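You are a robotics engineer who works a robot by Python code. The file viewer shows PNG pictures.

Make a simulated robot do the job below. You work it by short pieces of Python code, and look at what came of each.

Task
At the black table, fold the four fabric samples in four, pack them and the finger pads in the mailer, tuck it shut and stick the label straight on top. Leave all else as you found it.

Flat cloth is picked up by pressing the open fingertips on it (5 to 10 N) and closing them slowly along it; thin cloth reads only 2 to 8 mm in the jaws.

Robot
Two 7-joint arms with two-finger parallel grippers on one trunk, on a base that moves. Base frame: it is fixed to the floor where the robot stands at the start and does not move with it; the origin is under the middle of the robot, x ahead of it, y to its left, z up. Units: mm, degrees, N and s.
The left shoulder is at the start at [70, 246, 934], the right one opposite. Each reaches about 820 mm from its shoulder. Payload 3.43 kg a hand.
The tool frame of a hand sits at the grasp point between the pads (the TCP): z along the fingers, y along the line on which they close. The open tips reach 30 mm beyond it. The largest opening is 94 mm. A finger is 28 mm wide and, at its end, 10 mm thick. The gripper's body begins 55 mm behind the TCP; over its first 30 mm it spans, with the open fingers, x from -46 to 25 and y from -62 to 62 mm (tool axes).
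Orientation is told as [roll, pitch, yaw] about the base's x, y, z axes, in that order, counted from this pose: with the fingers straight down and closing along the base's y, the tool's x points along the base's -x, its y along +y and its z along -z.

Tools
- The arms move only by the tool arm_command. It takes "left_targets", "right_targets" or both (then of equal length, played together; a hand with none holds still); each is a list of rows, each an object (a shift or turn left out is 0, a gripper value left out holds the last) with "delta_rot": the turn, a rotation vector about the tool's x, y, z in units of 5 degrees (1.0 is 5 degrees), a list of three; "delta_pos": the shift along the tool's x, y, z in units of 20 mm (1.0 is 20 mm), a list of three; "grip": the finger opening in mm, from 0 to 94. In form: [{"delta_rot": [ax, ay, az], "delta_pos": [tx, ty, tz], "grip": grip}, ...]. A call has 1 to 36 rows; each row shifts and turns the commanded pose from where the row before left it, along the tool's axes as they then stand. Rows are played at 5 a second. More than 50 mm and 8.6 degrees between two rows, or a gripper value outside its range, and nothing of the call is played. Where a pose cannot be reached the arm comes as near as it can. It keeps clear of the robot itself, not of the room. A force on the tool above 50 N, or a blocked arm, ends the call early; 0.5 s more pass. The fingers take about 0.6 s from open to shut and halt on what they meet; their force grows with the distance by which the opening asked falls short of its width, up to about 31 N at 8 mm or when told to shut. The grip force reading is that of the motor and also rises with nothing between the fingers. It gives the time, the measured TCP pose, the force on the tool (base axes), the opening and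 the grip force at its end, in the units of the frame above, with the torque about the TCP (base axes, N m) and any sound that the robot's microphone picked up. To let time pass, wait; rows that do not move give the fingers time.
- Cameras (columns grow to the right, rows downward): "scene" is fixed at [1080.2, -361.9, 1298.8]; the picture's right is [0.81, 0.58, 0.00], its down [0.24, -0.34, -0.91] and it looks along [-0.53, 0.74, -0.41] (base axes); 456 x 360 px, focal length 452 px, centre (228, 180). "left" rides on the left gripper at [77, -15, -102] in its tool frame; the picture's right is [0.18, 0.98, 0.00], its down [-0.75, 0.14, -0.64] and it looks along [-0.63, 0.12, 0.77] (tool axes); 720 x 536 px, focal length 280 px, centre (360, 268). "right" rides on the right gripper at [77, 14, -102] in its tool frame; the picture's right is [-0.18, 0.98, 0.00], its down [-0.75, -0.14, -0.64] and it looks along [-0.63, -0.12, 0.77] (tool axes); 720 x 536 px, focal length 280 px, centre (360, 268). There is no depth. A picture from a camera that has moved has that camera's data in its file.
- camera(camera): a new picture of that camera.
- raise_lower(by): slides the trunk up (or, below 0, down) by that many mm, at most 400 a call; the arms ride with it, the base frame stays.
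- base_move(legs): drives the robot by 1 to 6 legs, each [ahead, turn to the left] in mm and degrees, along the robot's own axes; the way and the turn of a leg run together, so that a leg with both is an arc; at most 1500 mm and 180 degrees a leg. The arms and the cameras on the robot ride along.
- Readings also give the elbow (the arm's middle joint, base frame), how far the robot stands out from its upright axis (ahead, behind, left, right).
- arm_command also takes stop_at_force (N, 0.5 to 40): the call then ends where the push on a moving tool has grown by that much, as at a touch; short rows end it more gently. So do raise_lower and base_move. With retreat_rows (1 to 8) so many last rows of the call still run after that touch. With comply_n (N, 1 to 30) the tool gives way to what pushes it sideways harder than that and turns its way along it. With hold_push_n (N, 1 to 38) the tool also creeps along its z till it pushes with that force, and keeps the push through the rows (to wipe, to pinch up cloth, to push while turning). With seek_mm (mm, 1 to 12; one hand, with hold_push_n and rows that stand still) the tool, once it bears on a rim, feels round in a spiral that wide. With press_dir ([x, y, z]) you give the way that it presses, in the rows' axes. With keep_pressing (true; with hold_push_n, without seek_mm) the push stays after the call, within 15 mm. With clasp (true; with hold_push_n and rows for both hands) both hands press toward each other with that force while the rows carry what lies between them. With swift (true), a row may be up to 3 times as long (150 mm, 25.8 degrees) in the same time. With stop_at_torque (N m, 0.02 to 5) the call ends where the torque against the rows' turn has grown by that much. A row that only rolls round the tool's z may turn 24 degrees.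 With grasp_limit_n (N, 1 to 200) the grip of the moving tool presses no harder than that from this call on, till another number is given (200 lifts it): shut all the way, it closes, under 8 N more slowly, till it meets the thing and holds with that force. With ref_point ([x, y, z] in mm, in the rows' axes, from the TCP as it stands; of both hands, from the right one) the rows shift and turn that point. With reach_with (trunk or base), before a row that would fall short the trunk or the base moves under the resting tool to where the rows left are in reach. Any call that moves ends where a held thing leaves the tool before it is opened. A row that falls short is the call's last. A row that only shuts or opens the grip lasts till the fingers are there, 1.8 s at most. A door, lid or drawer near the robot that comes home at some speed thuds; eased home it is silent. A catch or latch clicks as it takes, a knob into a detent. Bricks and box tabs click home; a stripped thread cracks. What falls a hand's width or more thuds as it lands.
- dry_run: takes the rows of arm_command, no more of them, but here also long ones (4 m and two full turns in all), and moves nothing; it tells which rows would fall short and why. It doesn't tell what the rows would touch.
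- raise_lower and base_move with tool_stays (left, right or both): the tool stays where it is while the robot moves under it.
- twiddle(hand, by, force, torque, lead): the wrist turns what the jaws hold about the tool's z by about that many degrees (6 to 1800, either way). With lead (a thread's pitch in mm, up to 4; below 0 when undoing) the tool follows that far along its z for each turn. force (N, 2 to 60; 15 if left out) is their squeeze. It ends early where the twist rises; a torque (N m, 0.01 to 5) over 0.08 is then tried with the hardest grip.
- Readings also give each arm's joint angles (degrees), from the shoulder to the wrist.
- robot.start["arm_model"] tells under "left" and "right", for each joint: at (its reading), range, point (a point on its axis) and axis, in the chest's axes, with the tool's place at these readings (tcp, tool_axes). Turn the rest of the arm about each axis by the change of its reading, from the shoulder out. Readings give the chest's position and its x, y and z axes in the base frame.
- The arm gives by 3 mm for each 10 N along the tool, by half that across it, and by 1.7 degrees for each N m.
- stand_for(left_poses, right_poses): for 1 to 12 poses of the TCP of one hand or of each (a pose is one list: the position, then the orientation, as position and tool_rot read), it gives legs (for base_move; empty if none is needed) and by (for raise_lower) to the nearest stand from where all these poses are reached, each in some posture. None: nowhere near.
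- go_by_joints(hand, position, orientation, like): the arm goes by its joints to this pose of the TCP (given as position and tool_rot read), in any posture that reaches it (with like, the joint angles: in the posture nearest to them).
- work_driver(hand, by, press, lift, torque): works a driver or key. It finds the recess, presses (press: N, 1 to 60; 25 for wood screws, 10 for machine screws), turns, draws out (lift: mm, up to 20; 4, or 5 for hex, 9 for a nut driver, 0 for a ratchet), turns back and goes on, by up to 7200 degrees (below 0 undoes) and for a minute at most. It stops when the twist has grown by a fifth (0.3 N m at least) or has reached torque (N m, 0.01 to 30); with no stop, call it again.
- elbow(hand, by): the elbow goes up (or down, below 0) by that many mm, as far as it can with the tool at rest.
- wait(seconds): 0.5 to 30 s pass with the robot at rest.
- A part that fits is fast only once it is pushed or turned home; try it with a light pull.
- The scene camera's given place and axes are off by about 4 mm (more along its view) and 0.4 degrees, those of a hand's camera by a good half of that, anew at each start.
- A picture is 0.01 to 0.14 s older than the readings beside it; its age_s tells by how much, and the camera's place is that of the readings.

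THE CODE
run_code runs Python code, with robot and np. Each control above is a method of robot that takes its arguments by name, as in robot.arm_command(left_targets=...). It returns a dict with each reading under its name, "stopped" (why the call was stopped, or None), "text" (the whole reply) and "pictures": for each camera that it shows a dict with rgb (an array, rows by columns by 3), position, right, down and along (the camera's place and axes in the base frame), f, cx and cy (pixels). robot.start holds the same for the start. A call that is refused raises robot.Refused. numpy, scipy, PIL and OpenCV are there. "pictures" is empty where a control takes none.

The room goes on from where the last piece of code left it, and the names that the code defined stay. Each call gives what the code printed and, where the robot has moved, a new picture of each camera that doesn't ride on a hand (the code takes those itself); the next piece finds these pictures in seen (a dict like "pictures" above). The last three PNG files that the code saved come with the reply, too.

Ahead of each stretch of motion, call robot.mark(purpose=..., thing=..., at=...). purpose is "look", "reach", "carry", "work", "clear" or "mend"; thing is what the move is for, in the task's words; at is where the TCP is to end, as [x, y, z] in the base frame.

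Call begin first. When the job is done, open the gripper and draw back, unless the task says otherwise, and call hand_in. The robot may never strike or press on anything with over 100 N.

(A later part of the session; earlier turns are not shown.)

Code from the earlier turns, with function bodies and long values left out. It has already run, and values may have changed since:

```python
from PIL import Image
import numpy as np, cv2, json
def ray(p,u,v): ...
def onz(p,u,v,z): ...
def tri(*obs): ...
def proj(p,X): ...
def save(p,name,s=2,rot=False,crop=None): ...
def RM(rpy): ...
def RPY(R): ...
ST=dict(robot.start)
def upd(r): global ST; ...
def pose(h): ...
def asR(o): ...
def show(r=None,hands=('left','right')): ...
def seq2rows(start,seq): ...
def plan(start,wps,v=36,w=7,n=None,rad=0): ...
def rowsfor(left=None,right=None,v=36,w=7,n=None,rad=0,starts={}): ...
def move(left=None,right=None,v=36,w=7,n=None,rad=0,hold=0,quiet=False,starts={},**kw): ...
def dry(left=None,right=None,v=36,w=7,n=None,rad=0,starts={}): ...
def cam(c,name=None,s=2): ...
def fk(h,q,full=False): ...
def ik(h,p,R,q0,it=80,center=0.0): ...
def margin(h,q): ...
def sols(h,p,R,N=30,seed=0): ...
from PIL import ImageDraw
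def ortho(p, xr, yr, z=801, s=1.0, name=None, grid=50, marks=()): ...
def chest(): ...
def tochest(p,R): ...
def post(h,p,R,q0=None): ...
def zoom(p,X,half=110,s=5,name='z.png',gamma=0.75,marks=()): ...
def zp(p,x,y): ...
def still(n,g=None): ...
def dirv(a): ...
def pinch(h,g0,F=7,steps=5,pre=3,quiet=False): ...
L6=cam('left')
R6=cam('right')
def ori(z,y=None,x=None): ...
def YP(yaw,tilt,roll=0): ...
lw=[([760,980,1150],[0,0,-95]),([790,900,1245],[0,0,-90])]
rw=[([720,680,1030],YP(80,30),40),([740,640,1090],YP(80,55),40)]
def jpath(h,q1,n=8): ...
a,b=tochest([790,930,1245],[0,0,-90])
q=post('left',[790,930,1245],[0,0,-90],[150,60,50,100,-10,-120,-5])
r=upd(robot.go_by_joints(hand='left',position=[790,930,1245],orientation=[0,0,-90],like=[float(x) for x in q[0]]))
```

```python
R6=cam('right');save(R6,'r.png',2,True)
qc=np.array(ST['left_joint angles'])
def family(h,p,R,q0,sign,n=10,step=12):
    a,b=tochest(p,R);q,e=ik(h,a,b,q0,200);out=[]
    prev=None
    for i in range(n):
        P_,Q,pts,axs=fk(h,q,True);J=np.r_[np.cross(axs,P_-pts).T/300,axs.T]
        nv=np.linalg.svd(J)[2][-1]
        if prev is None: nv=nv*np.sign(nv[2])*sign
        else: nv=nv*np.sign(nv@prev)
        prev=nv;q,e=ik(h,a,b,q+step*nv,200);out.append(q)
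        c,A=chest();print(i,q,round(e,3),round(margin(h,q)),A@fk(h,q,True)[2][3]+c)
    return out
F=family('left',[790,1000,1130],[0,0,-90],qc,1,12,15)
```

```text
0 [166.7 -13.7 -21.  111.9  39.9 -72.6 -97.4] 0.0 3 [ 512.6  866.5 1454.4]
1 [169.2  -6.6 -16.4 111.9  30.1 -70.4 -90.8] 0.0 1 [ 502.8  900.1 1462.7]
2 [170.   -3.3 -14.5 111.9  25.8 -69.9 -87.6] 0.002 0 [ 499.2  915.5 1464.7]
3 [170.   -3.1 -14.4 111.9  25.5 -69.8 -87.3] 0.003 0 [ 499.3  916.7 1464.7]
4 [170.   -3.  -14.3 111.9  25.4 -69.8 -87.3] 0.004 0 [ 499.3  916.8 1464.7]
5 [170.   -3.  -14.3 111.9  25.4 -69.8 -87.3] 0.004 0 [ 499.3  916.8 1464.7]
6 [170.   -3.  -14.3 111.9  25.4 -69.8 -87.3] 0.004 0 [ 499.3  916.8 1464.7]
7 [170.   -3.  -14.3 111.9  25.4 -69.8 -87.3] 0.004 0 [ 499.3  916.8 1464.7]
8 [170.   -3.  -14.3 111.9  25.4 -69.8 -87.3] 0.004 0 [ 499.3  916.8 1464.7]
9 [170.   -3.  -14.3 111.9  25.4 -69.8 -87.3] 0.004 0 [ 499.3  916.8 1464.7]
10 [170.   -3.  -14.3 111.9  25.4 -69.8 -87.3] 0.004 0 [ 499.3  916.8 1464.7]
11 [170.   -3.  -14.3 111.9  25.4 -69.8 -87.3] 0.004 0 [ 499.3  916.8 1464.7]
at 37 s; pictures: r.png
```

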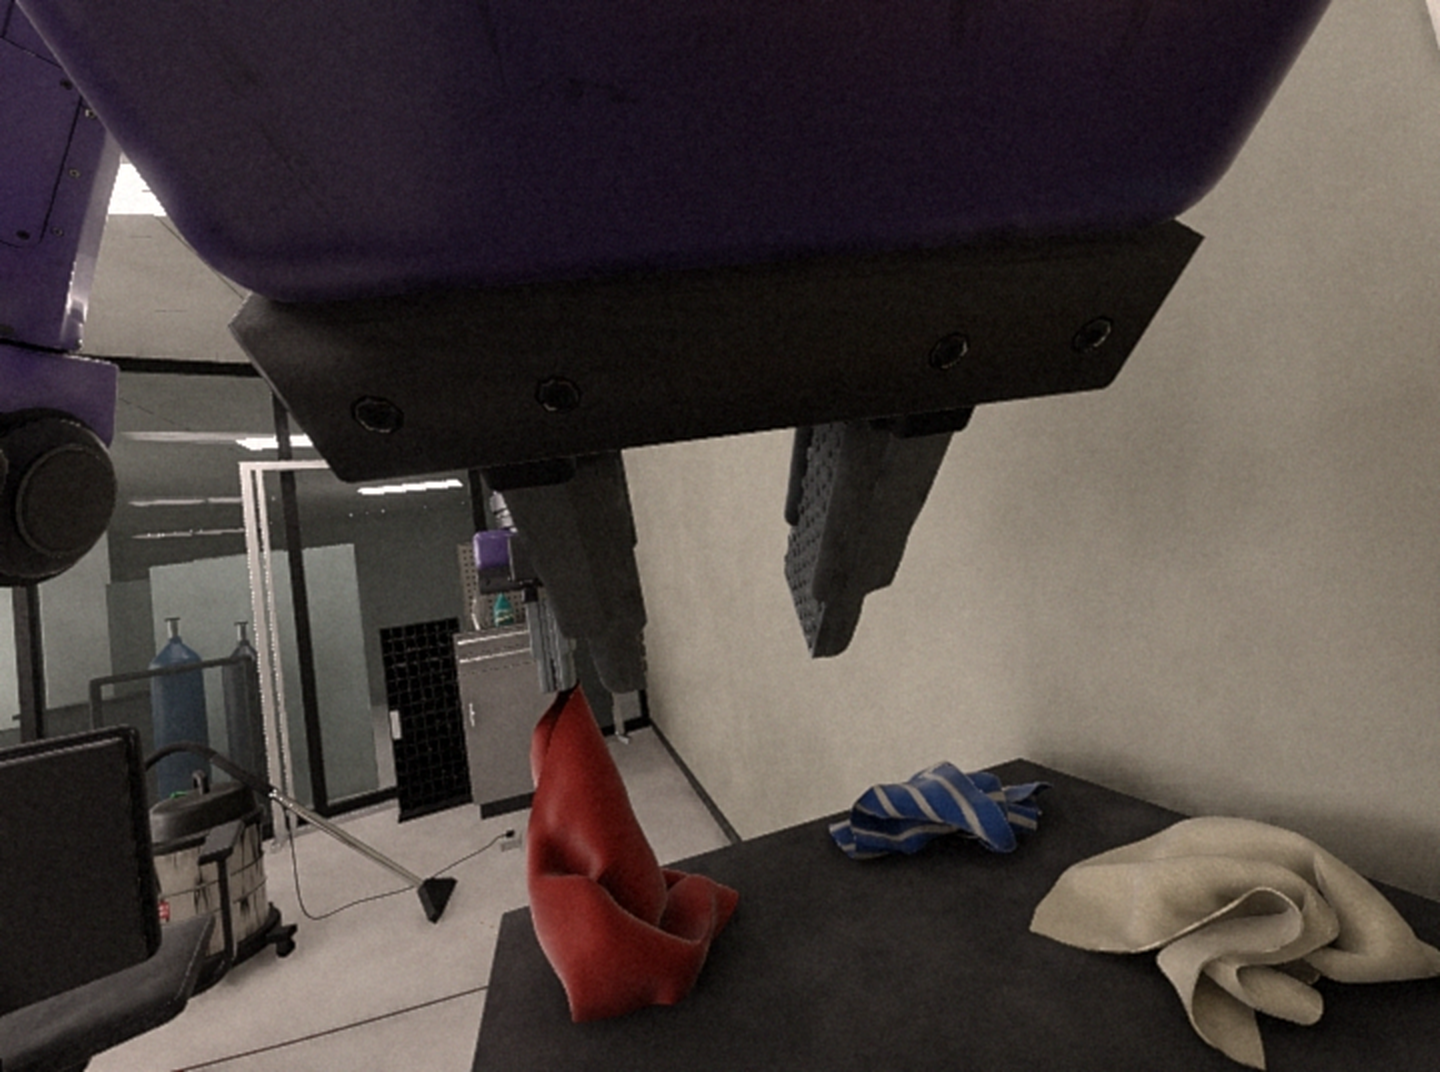

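```python
for tgt,yaw in (([810,990,1150],-90),([810,990,1150],-135),([820,960,1245],-135)):
    a,b=tochest(tgt,[0,0,yaw])
    q,e=ik('left',a,b,[160,35,20,105,-20,-85,-30],200);print(tgt,yaw,q,e,margin('left',q));jpath('left',q,4)
```

```text
[810, 990, 1150] -90 [166.3  42.1  18.4 106.1 -17.7 -92.4 -37.2] 0.00020214930782059423 3.721972446864669
   [ 705.9 1030.6 1033.3] [ -0.4  -0.1 -99.8] el [ 525.1  860.8 1448.5] wr [ 707.4 1030.7 1223.3]
   [ 711.7  982.3 1031.2] [  -9.3   -9.6 -100.9] el [ 526.4  927.5 1455.7] wr [ 747.8 1007.1 1216.1]
   [ 730.3  958.3 1053.1] [ -13.6  -10.8 -101.8] el [ 522.5  993.7 1448.5] wr [ 781.1  982.7 1234.5]
   [ 765.6  959.9 1093. ] [-10.6  -5.8 -99.9] el [ 514.  1056.2 1427.2] wr [ 803.3  972.4 1278.8]
   [ 810.  990. 1150.] [  0.  -0. -90.] el [ 501.5 1111.9 1392.7] wr [ 809.9  989.9 1340. ]
[810, 990, 1150] -135 [ 160.4   51.3   29.   106.1  -22.7 -101.4  -72.6] 1.069837835194133e-05 9.612552333770452
   [ 705.9 1030.6 1033.3] [ -0.4  -0.1 -99.8] el [ 525.1  860.8 1448.5] wr [ 707.4 1030.7 1223.3]
   [ 701.8  967.4 1022.6] [ -10.   -14.7 -113.5] el [ 533.6  937.8 1452.5] wr [ 751.   997.5 1203.6]
   [ 716.8  937.8 1044.6] [ -11.6  -19.7 -127.5] el [ 534.4 1013.4 1437.6] wr [ 785.3  964.3 1219.8]
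   [ 757.7  943.3 1087.7] [  -7.5  -13.6 -137.1] el [ 526.8 1082.9 1405. ] wr [ 806.9  955.2 1270.8]
   [ 810.  990. 1150.] [   0.    0. -135.] el [ 510.8 1141.7 1357. ] wr [ 810.  990. 1340.]
[820, 960, 1245] -135 [ 161.3   41.    35.5   93.3   -6.2 -114.3  -68.5] 1.0614384629538587e-05 8.729384444820283
   [ 705.9 1030.6 1033.3] [ -0.4  -0.1 -99.8] el [ 525.1  860.8 1448.5] wr [ 707.4 1030.7 1223.3]
   [ 722.   954.4 1038.2] [  -8.6  -14.3 -114.1] el [ 532.8  924.  1453.2] wr [ 766.9  984.9 1220.3]
   [ 745.4  913.  1081.5] [ -10.4  -18.8 -127.9] el [ 534.4  986.8 1445.3] wr [ 809.4  939.3 1258.5]
   [ 782.7  912.4 1153. ] [  -7.2  -12.6 -137. ] el [ 529.6 1046.8 1425.5] wr [ 829.   923.1 1336.9]
   [ 820.  960. 1245.] [   0.    0. -135.] el [ 518.3 1101.9 1394.3] wr [ 820.  960. 1435.]
at 37 s; pictures: none, as the robot has not moved
```

```python
robot.mark(purpose='work',thing='lift the red fabric sample so that it hangs open',at=[820,960,1245])
try:
    r=upd(robot.go_by_joints(hand='left',position=[820,960,1245],orientation=[0,0,-135],like=[float(x) for x in q]));show(r)
except robot.Refused as e:
    print('ref',e)
    r=upd(robot.go_by_joints(hand='left',position=[810,990,1150],orientation=[0,0,-135],like=[160.4,51.3,29,106.1,-22.7,-101.4,-72.6]));show(r)
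upd(robot.wait(seconds=0.8))
L6=cam('left');R6=cam('right');save(L6,'l.png',2,True);save(R6,'r.png',2,True)
```

```text
ref it found no way there; nothing moved
Traceback (most recent call last):
  File "code25", line 7, in <module>
    r=upd(robot.go_by_joints(hand='left',position=[810,990,1150],orientation=[0,0,-135],like=[160.4,51.3,29,106.1,-22.7,-101.4,-72.6]));show(r)
          ~~~~~~~~~~~~~~~~~~^^^^^^^^^^^^^^^^^^^^^^^^^^^^^^^^^^^^^^^^^^^^^^^^^^^^^^^^^^^^^^^^^^^^^^^^^^^^^^^^^^^^^^^^^^^^^^^^^^^^^^^^^^
Refused: it found no way there; nothing moved
at 37 s; pictures: scene
```

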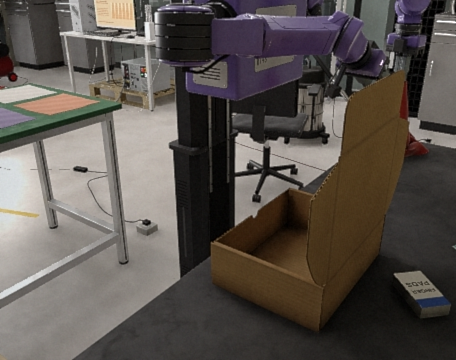

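```python
for lw in ([([830,960,1050],[0,0,-90]),([850,900,1245],[0,0,-90])],
           [([780,880,1030],[0,0,-90]),([850,880,1245],[0,0,-90])],
           [([880,1030,1050],[0,0,-90]),([880,950,1245],[0,0,-90])],
           [([850,960,1240],[0,-45,-90])],
           [([800,900,1225],[0,-60,-90])],
           [([850,960,1240],[0,-45,-45])],
           [([850,980,1245],[0,0,-90])]):
    print(lw);dry(left=lw,v=25)
```

```text
[([830, 960, 1050], [0, 0, -90]), ([850, 900, 1245], [0, 0, -90])]
every row is in reach
[([780, 880, 1030], [0, 0, -90]), ([850, 880, 1245], [0, 0, -90])]
every row is in reach
[([880, 1030, 1050], [0, 0, -90]), ([880, 950, 1245], [0, 0, -90])]
every row is in reach
[([850, 960, 1240], [0, -45, -90])]
every row is in reach
[([800, 900, 1225], [0, -60, -90])]
every row is in reach
[([850, 960, 1240], [0, -45, -45])]
every row is in reach
[([850, 980, 1245], [0, 0, -90])]
every row is in reach
at 37 s; pictures: scene
```

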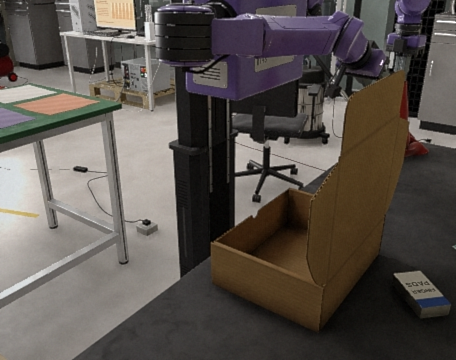

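```python
robot.mark(purpose='work',thing='lift the red fabric sample so that it hangs open',at=[840,940,1245])
lw=[([810,980,1090],[0,0,-92]),([840,940,1245],[0,0,-90])]
dry(left=lw,v=25,rad=40)
move(left=lw,v=25,rad=40,hold=4)
L6=cam('left');R6=cam('right');save(L6,'l.png',2,True);save(R6,'r.png',2,True)
```

```text
every row is in reach
t 40.0 stopped: None base [349.3, 676.0, -0.1] chest [349.5, 679.2, 1183.9]
  left [838.6, 940.4, 1245.4] [0.2, 0.1, -90.3] F [-0.1, -0.2, -0.7] T [0.02, -0.03, -0.03] w 1.7 gf 31.0 J [167.6, -11.8, -13.6, 89.1, 44.1, -97.7, -73.4] el [510.0, 872.0, 1456.0]
  >> left joints allow a turn about the tool's z of: [200.0, -40.0]
at 41 s; pictures: scene, l.png, r.png
```

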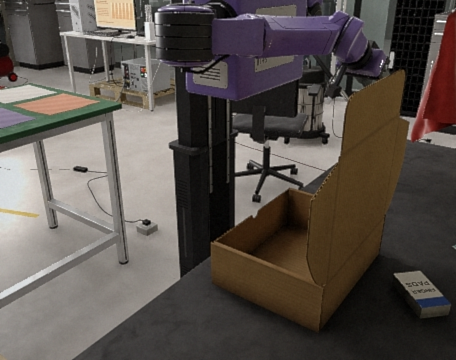

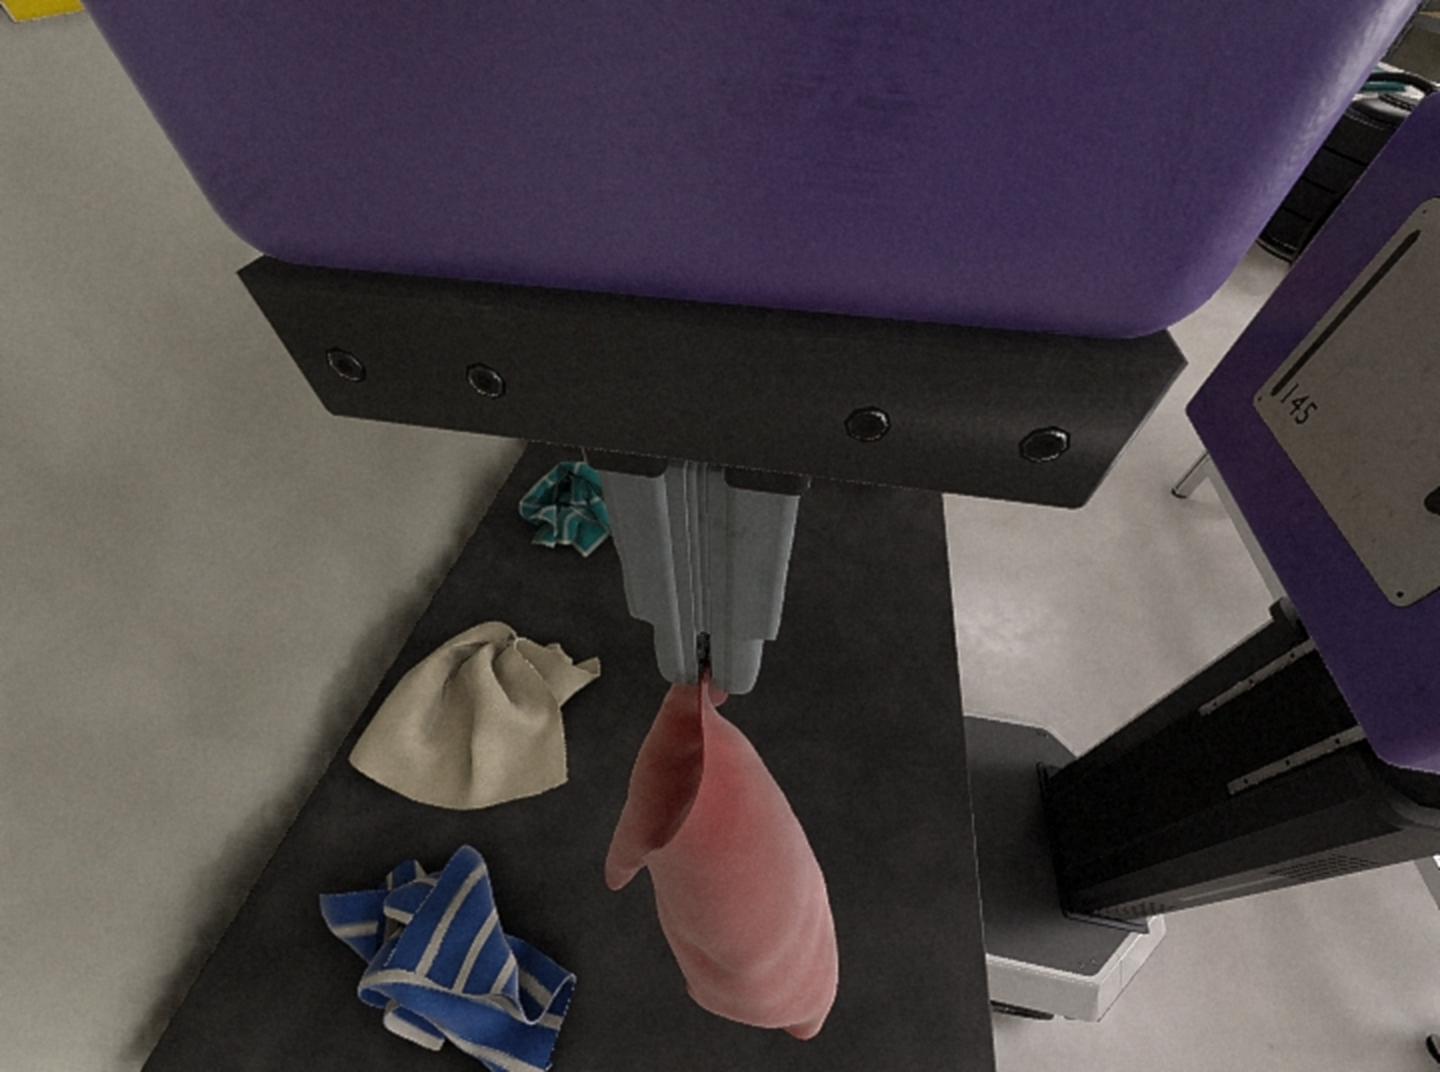

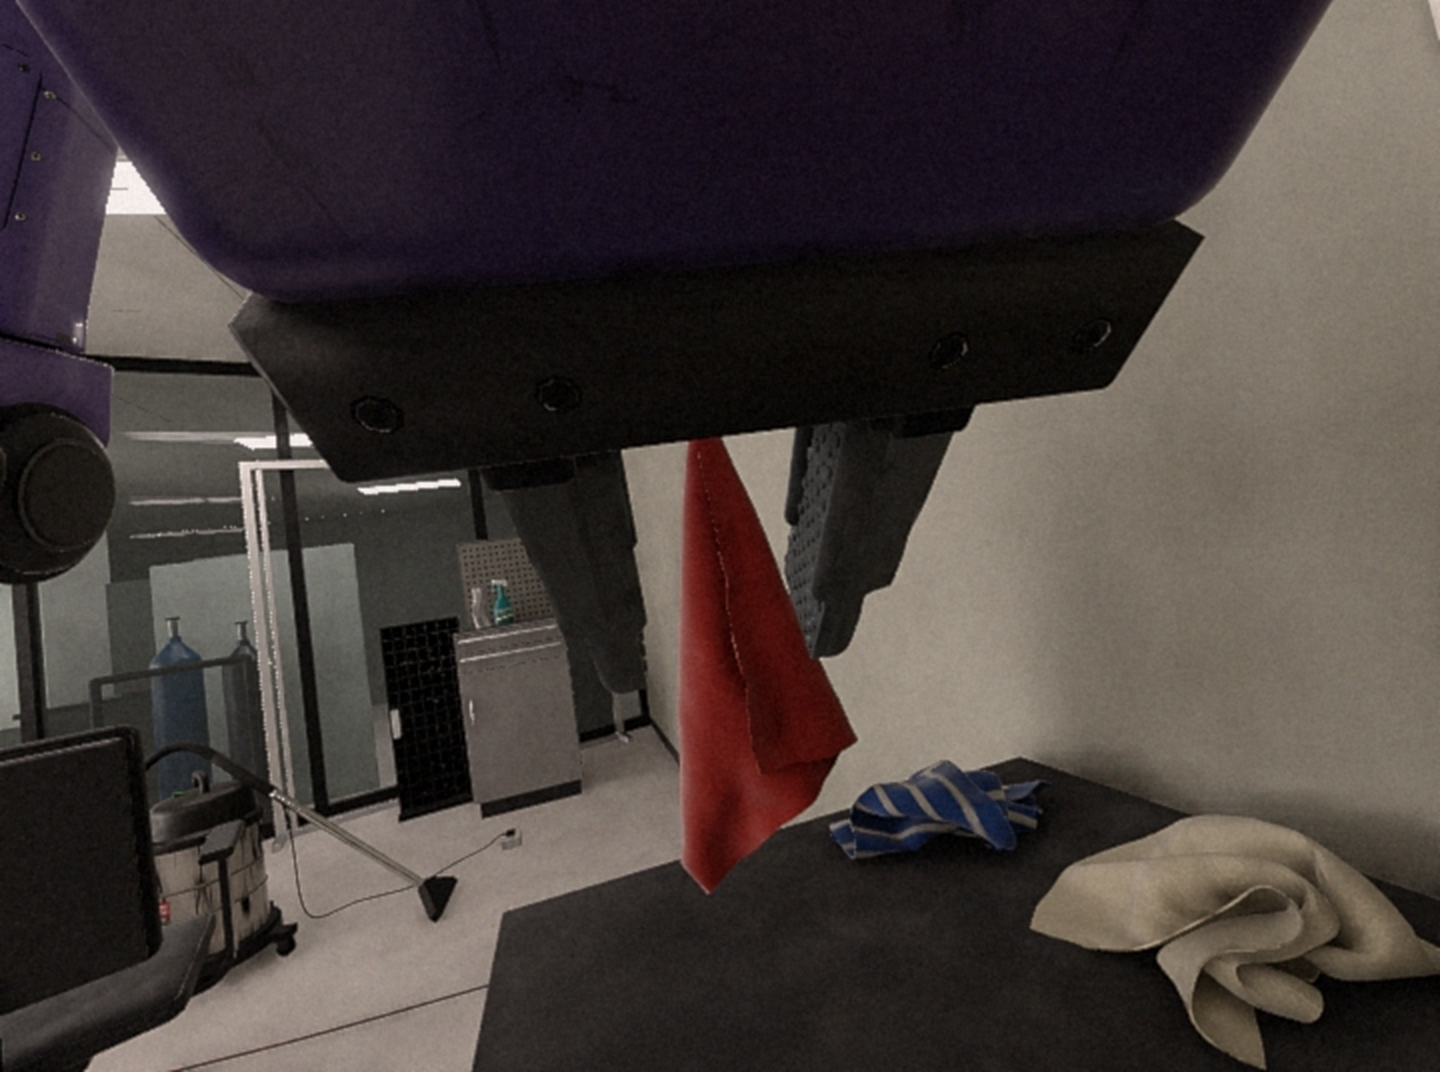

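```python
S6=cam('scene');R7=cam('right');L7=cam('left')
zoom(R7,[840,930,1030],150,5,'z1.png',0.55)
def zoomS(p,box,s,name,gamma=0.7,marks=()):
    a=(255*(p['rgb']/255.)**gamma).astype(np.uint8)
    im=Image.fromarray(a).crop(box);im=im.resize((im.width*s,im.height*s),Image.LANCZOS);d=ImageDraw.Draw(im)
    for m in marks:
        a_,b_=proj(p,m);x=(a_-box[0])*s;y=(b_-box[1])*s;d.ellipse([x-5,y-5,x+5,y+5],outline=(0,255,0))
    im.save(name);p['zs']=(box,s)
def sp(p,x,y):
    box,s=p['zs'];return (p,box[0]+x/s,box[1]+y/s)
zoomS(S6,(340,0,456,170),6,'z2.png')
zoom(L7,[840,940,1100],130,5,'z3.png',0.8)
```

```text
at 45 s; pictures: z1.png, z2.png, z3.png
```

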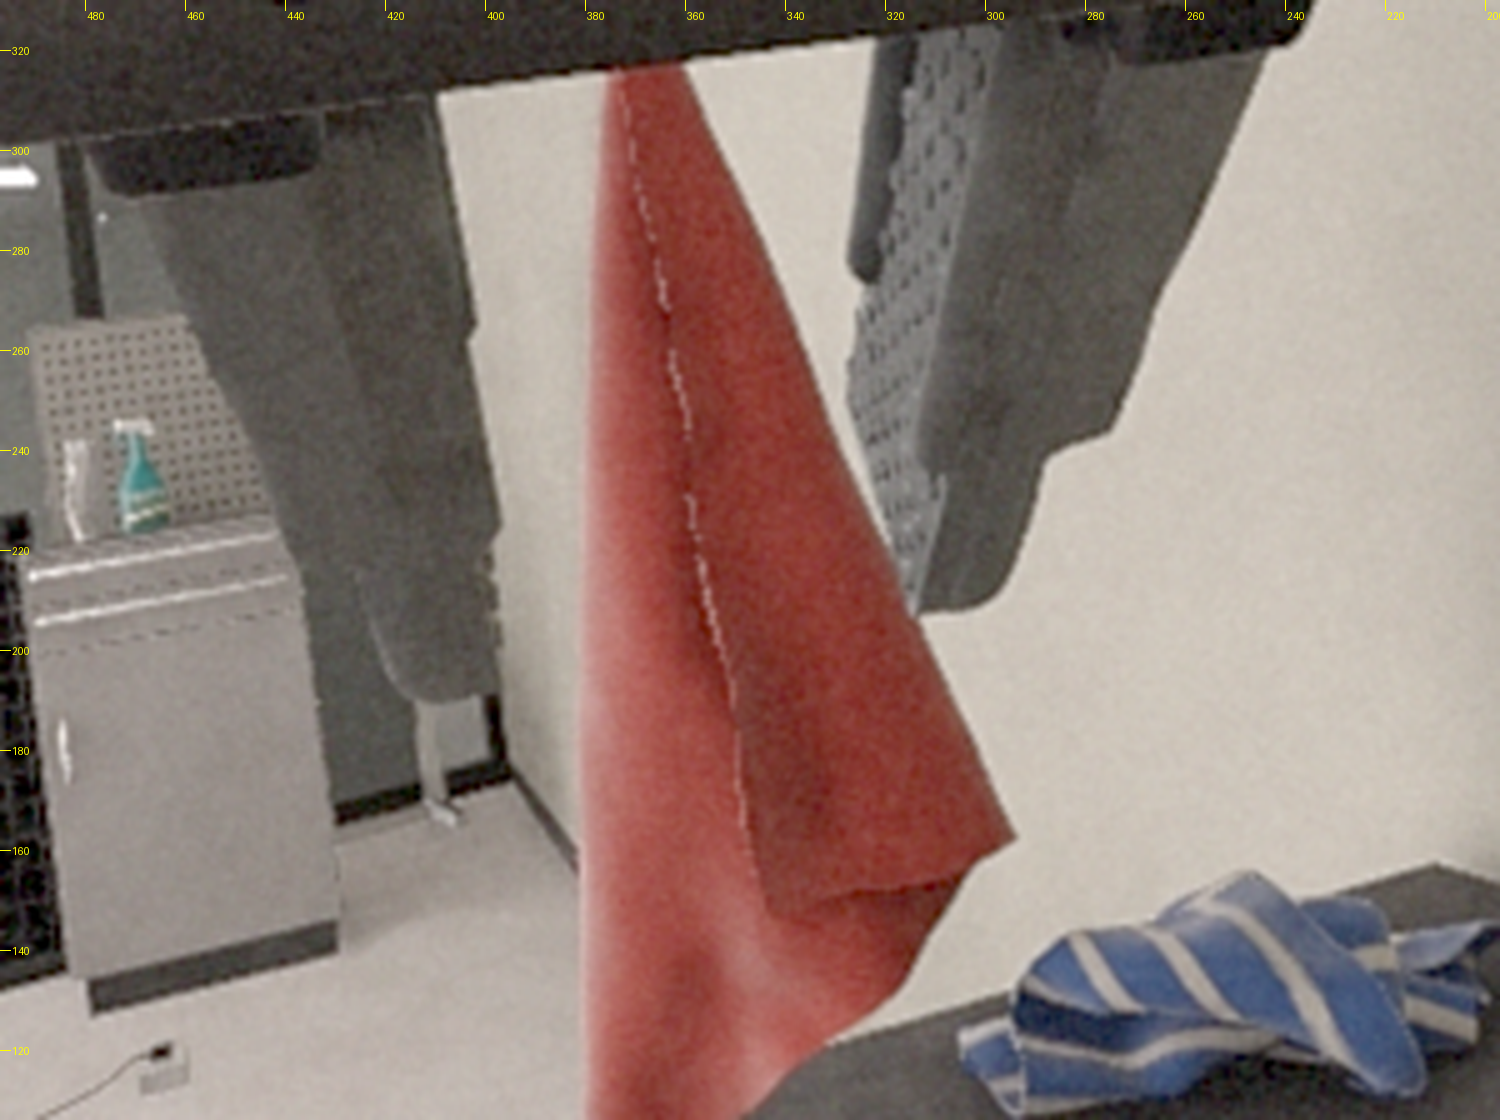

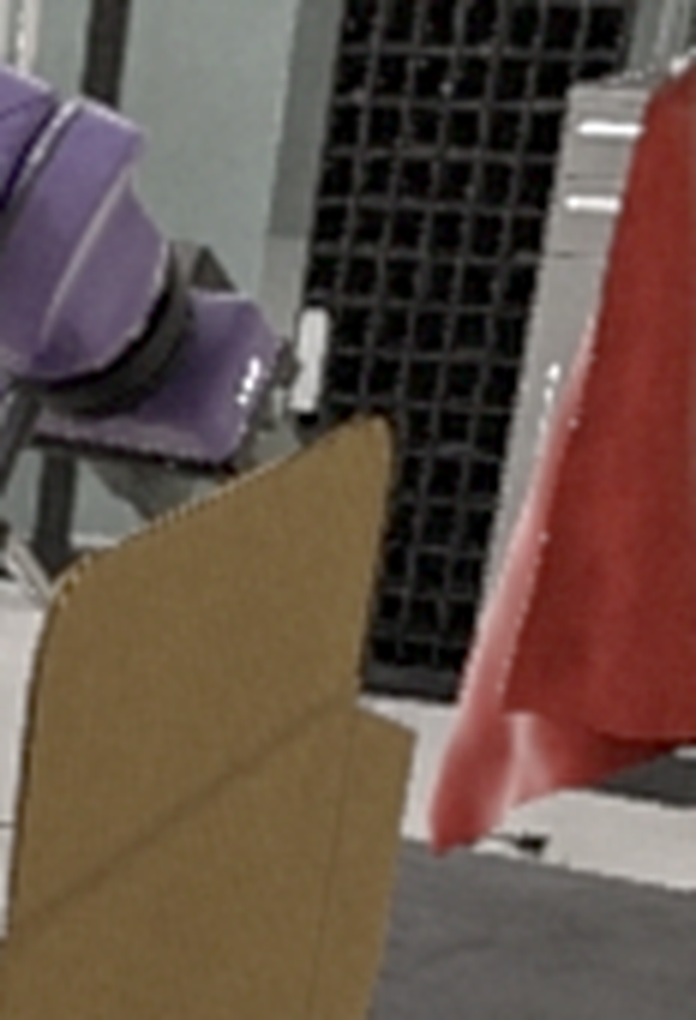

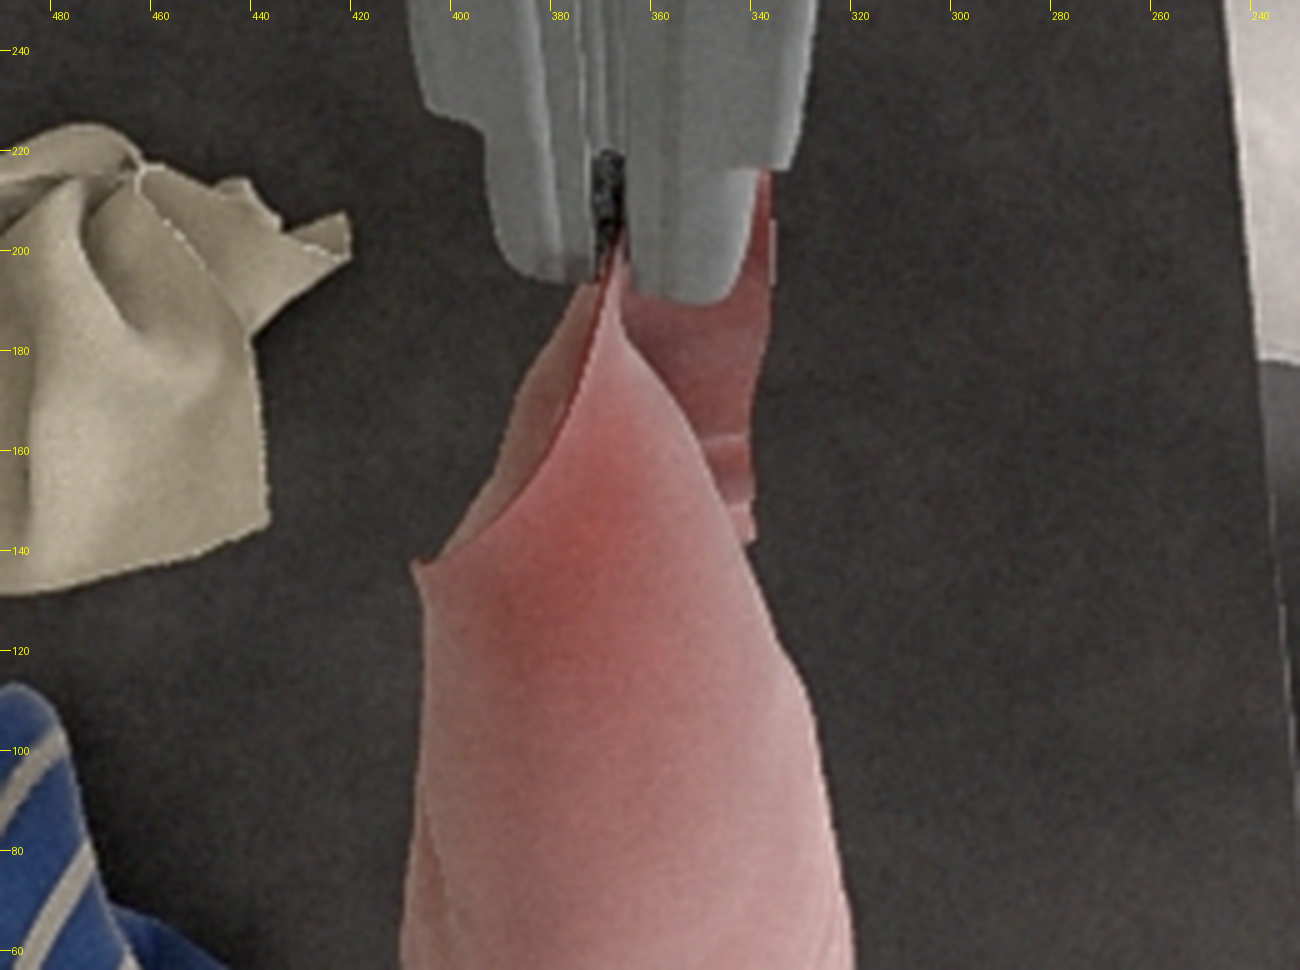

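```python
upd(robot.wait(seconds=3))
S6=cam('scene');R7=cam('right');L7=cam('left');R8=cam('right');
zoom(R7,[840,930,1000],170,4,'z1.png',0.55)
zoomS(S6,(340,0,456,170),6,'z2.png')
zoom(L7,[840,940,1100],150,4,'z3.png',0.8)
def redmask(p): 
    a=p['rgb'].astype(int);return (a[...,0]>1.6*a[...,1])&(a[...,0]>35)&(a[...,0]>1.5*a[...,2])
for p in (R6,R7,R8):
    m=redmask(p);print(np.argwhere(m).mean(0),m.sum())
```

```text
[194.7 348.6] 11683
[193.1 350.3] 12231
[193.7 349.7] 11947
at 49 s; pictures: scene, z1.png, z2.png, z3.png
```

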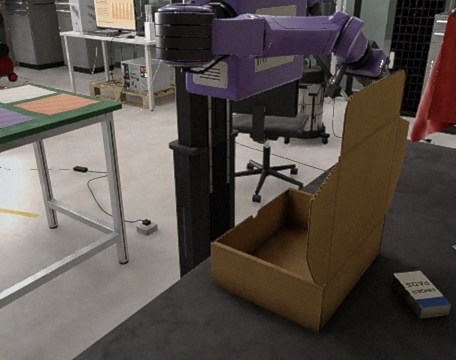

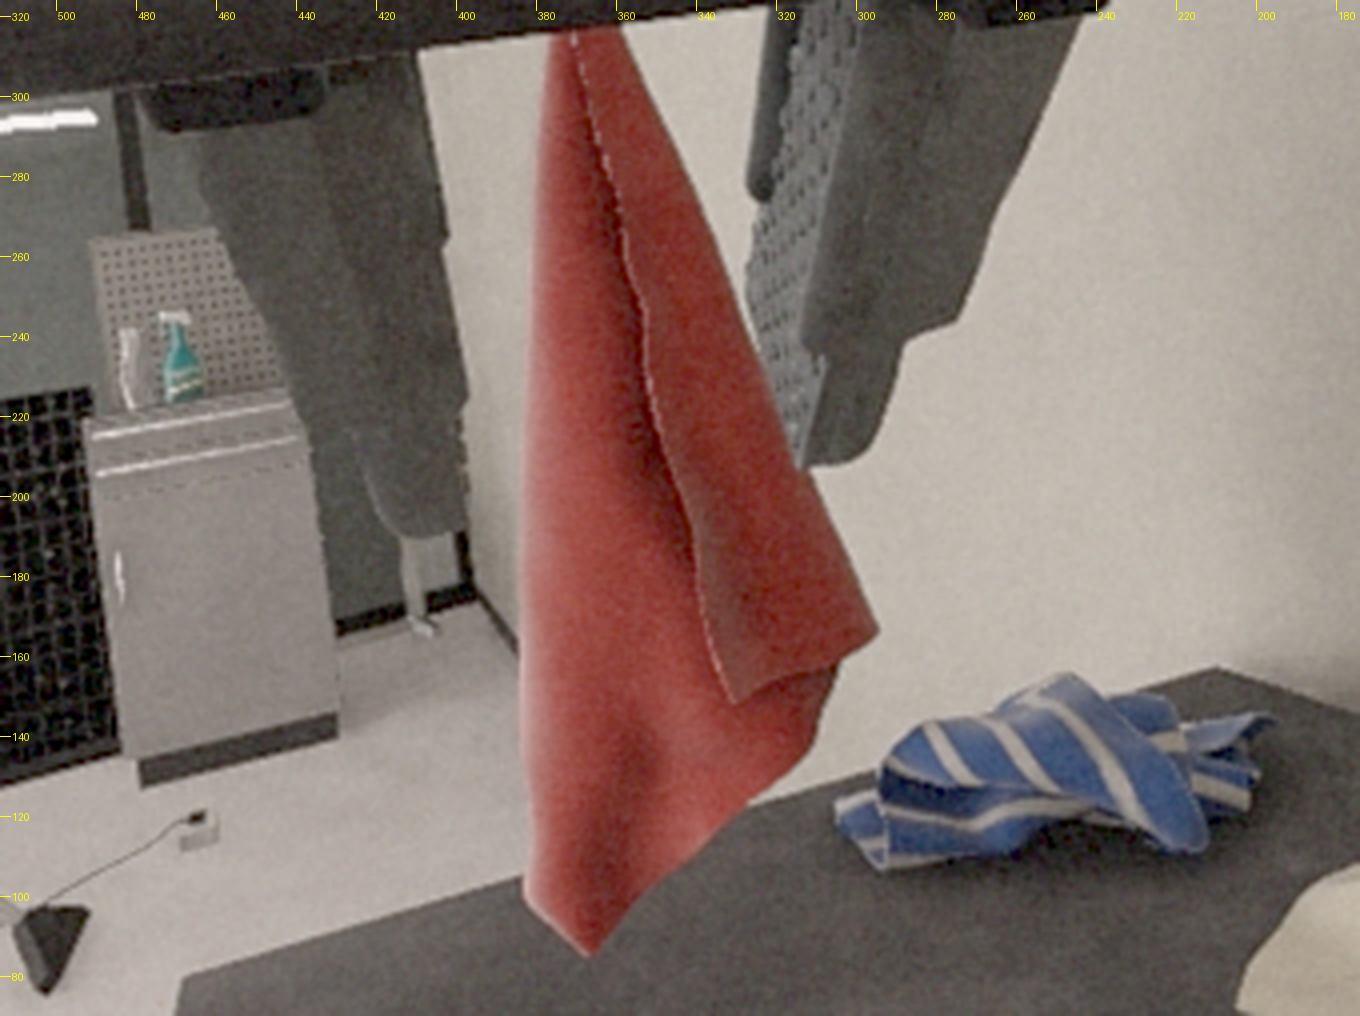

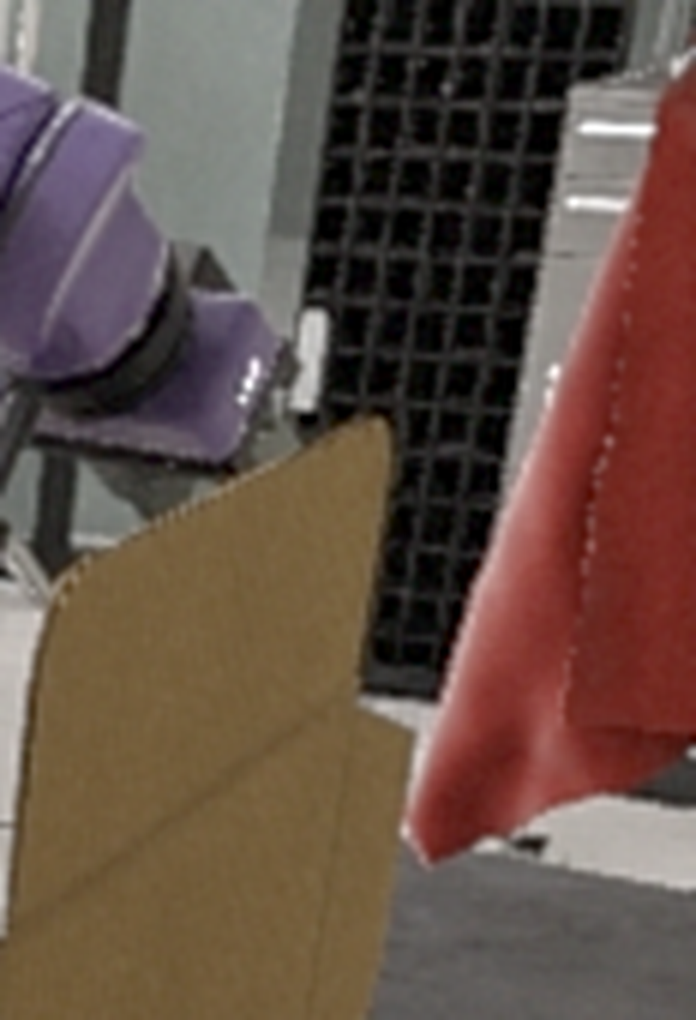

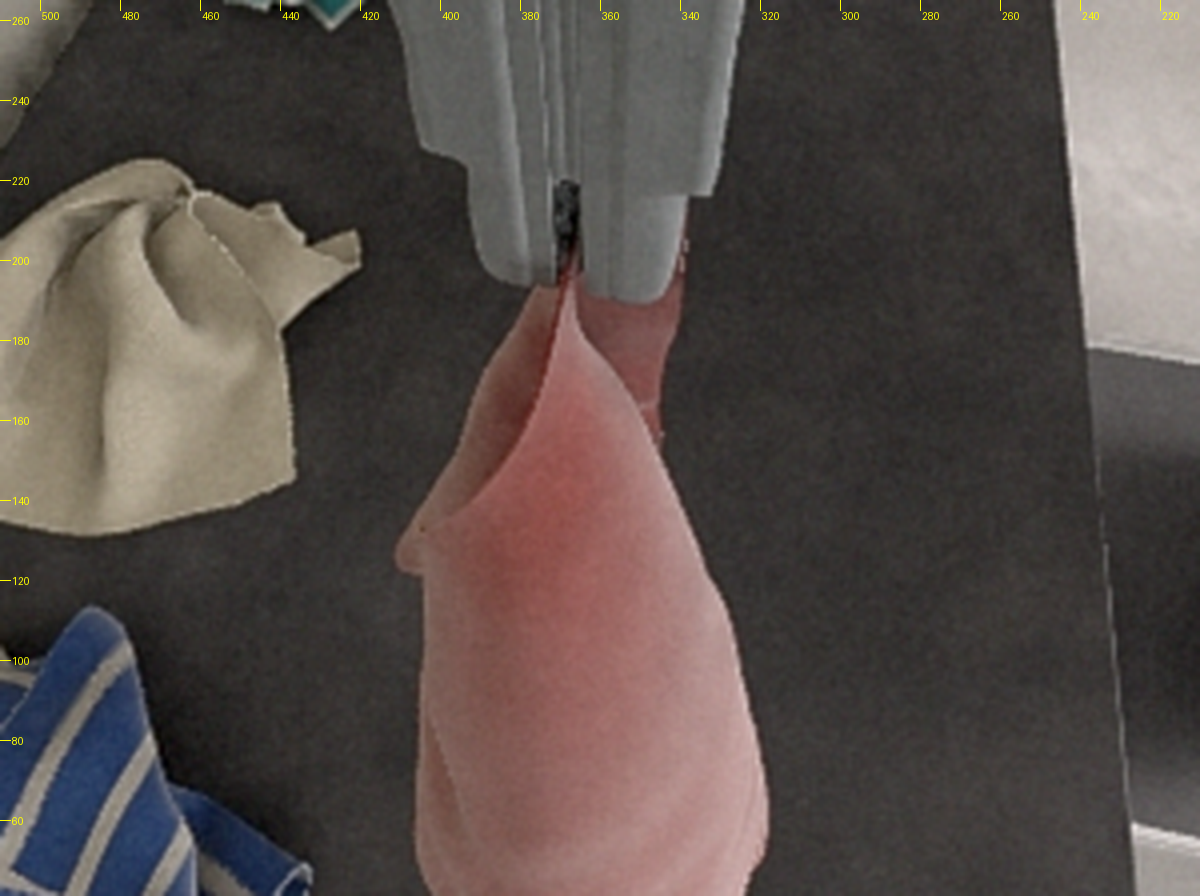

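```python
C1=tri(zp(R7,735,703),sp(S6,565,728));print('adj corner',C1)
B1=tri(zp(R7,592,957),sp(S6,430,866));print('bottom',B1)
tip=np.array([838.6,940.4,1215]);print(np.linalg.norm(C1[0]-tip),np.linalg.norm(B1[0]-tip))
o,d=ray(*zp(R7,878,630))
for t in range(280,420,20):
    X=o+d*t;print(X,np.linalg.norm(X-tip),proj(L7,X))
print(proj(L7,C1[0]))
for k in range(3):
    p=cam('right');zoom(p,[840,930,1000],110,3,f'z{k}.png',0.55)
I=Image.new('RGB',(660*3,492))
for k in range(3): I.paste(Image.open(f'z{k}.png'),(660*k,0))
I.save('m.png')
import os
for k in range(3): os.remove(f'z{k}.png')
```

```text
adj corner (array([845.4, 917.2, 936.4]), [3.4, 3.4])
bottom (array([790.1, 952.8, 849.4]), [2.9, 2.9])
279.6750667226266 368.97196712929656
[833.7 776.4 992.8] 276.20856797093273 [336.3 238.4]
[842.2 793.5 986.9] 271.27136325462266 [343.6 227.6]
[850.8 810.7 981.1] 267.7407926026394 [351.1 216.6]
[859.3 827.8 975.3] 265.6729408971821 [358.8 205.3]
[867.8 844.9 969.4] 265.1020388952633 [366.8 193.7]
[876.4 862.  963.6] 266.03772388120785 [374.9 181.8]
[884.9 879.1 957.8] 268.46424348386125 [383.3 169.5]
[360.3 131.1]
at 49 s; pictures: m.png
```

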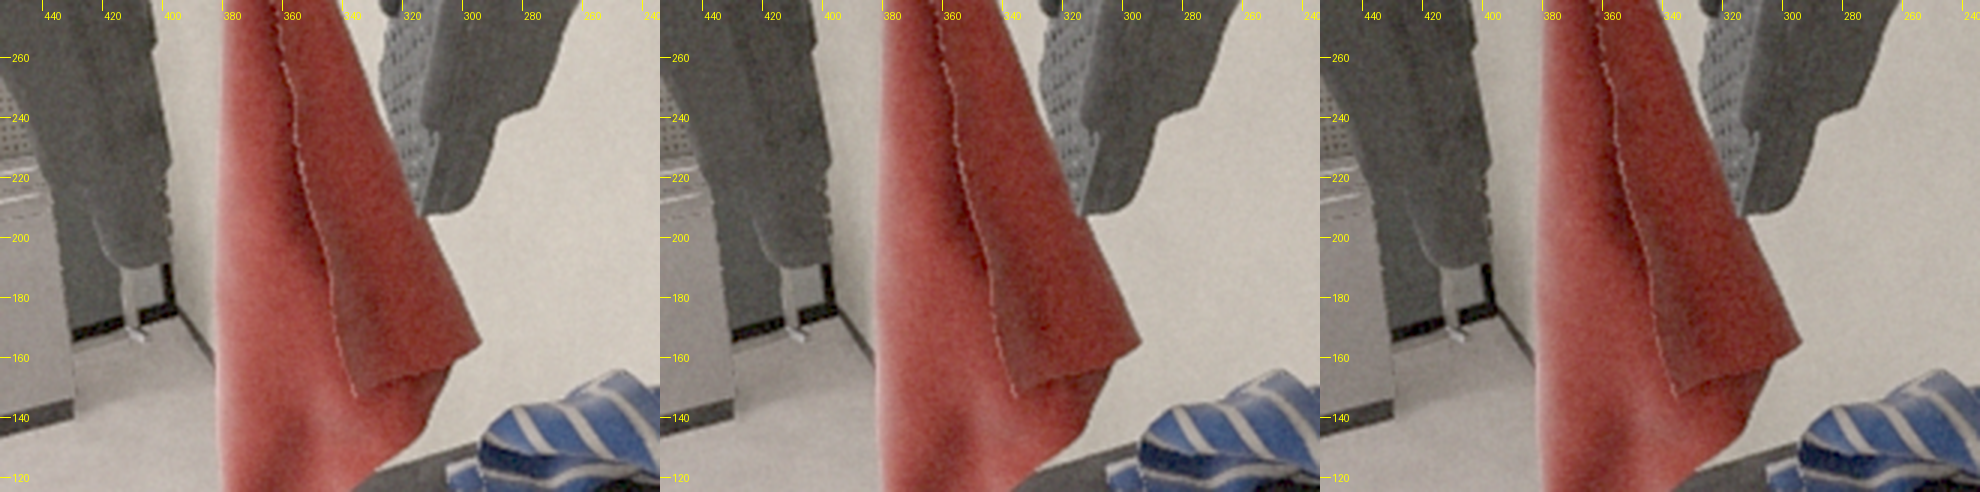

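```python
S6=cam('scene');R7=cam('right');L7=cam('left')
zoom(R7,[840,930,1000],170,4,'z1.png',0.55)
zoomS(S6,(380,40,456,170),8,'z2.png')
def epi(p,u,v,ts):
    o,d=ray(p,u,v);return [o+d*t for t in ts]
E=epi(R7,335.7,146.5,range(340,480,20));print(np.array(E),[round(np.linalg.norm(e-tip)) for e in E])
zoom(L7,[840,940,1100],150,4,'z3.png',0.8,marks=E)
```

```text
[[812.5 841.7 960.6]
 [818.3 859.6 953.9]
 [824.1 877.5 947.2]
 [829.8 895.5 940.5]
 [835.6 913.4 933.8]
 [841.4 931.3 927.1]
 [847.2 949.3 920.4]] [274, 274, 275, 278, 283, 288, 295]
at 49 s; pictures: z1.png, z2.png, z3.png
```

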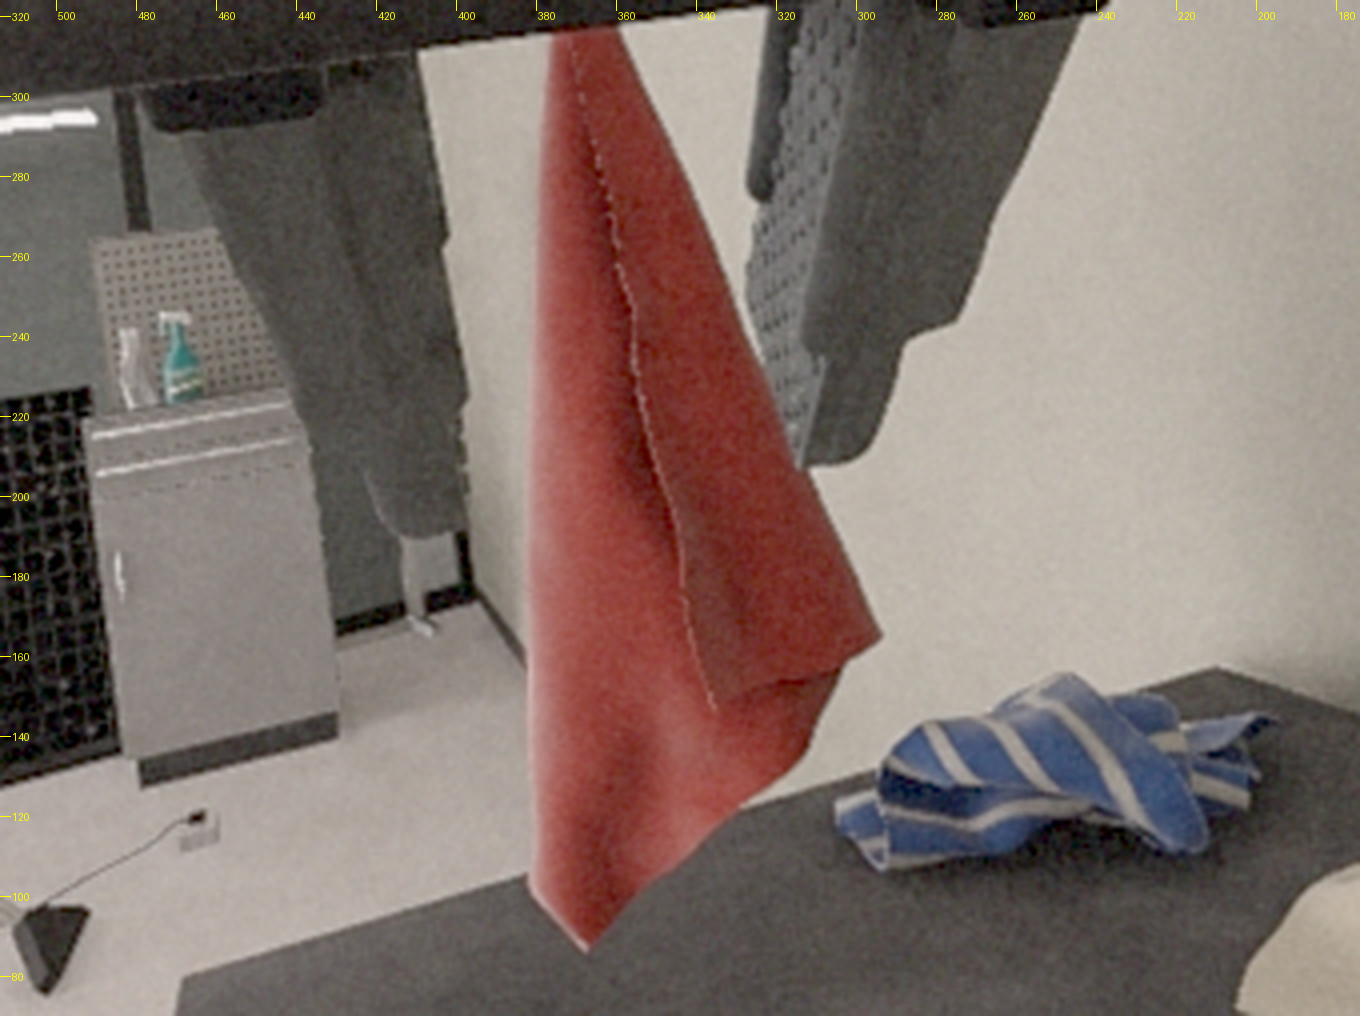

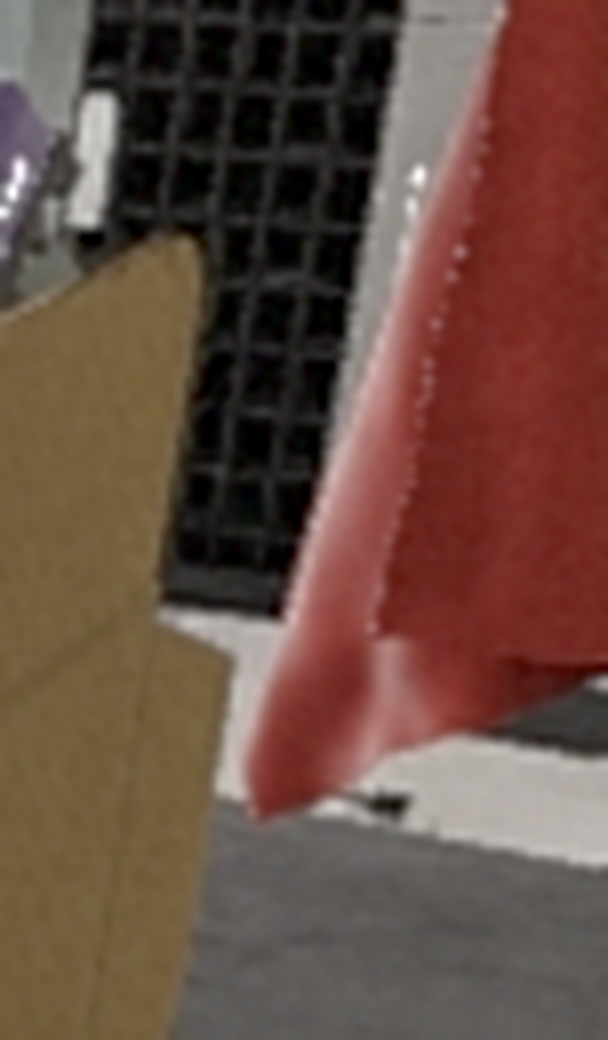

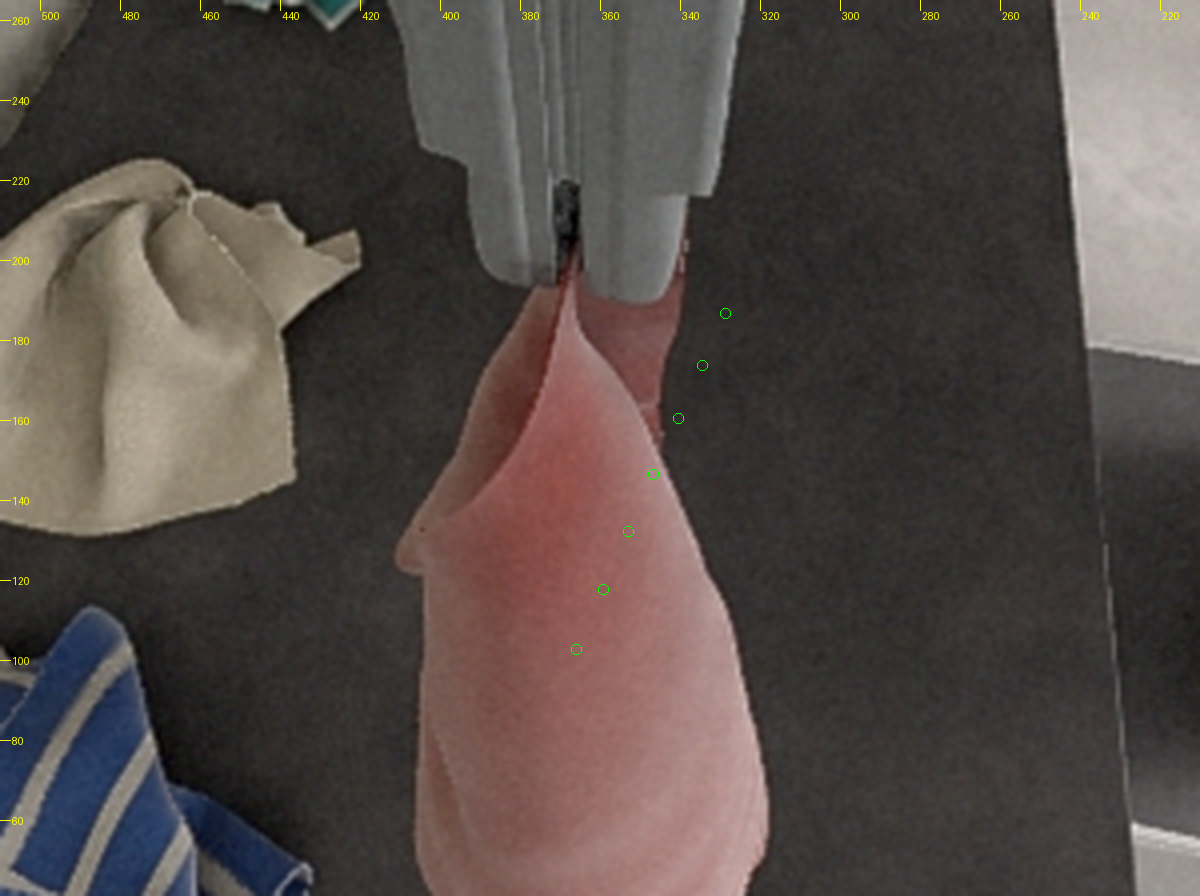

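```python
C1=tri(zp(R7,716,711),sp(S6,375,636));print(C1)
Fo=tri(zp(R7,881,635),zp(L7,397,560));print(Fo)
hd=40;tl=80
Rg=YP(hd,tl);pre=C1[0]+np.array([0,0,16])-Rg[:,2]*85
print(pre)
rw=[(pre,Rg,44)]
dry(right=rw+[(pre+Rg[:,2]*80,Rg)],v=30)
print(post('right',pre,Rg,ST['right_joint angles']))
```

```text
(array([830.7, 894.5, 944.2]), [3.7, 3.7])
(array([912.3, 936. , 936. ]), [1.7, 1.7])
[766.6 840.6 975. ]
every row is in reach
(array([  97.2,   -1. ,   55. ,  113.2, -164. ,  -84.5,  148.2]), 0.001, 0, array([ 707.1,  460.4, 1203.4]))
at 49 s; pictures: scene
```

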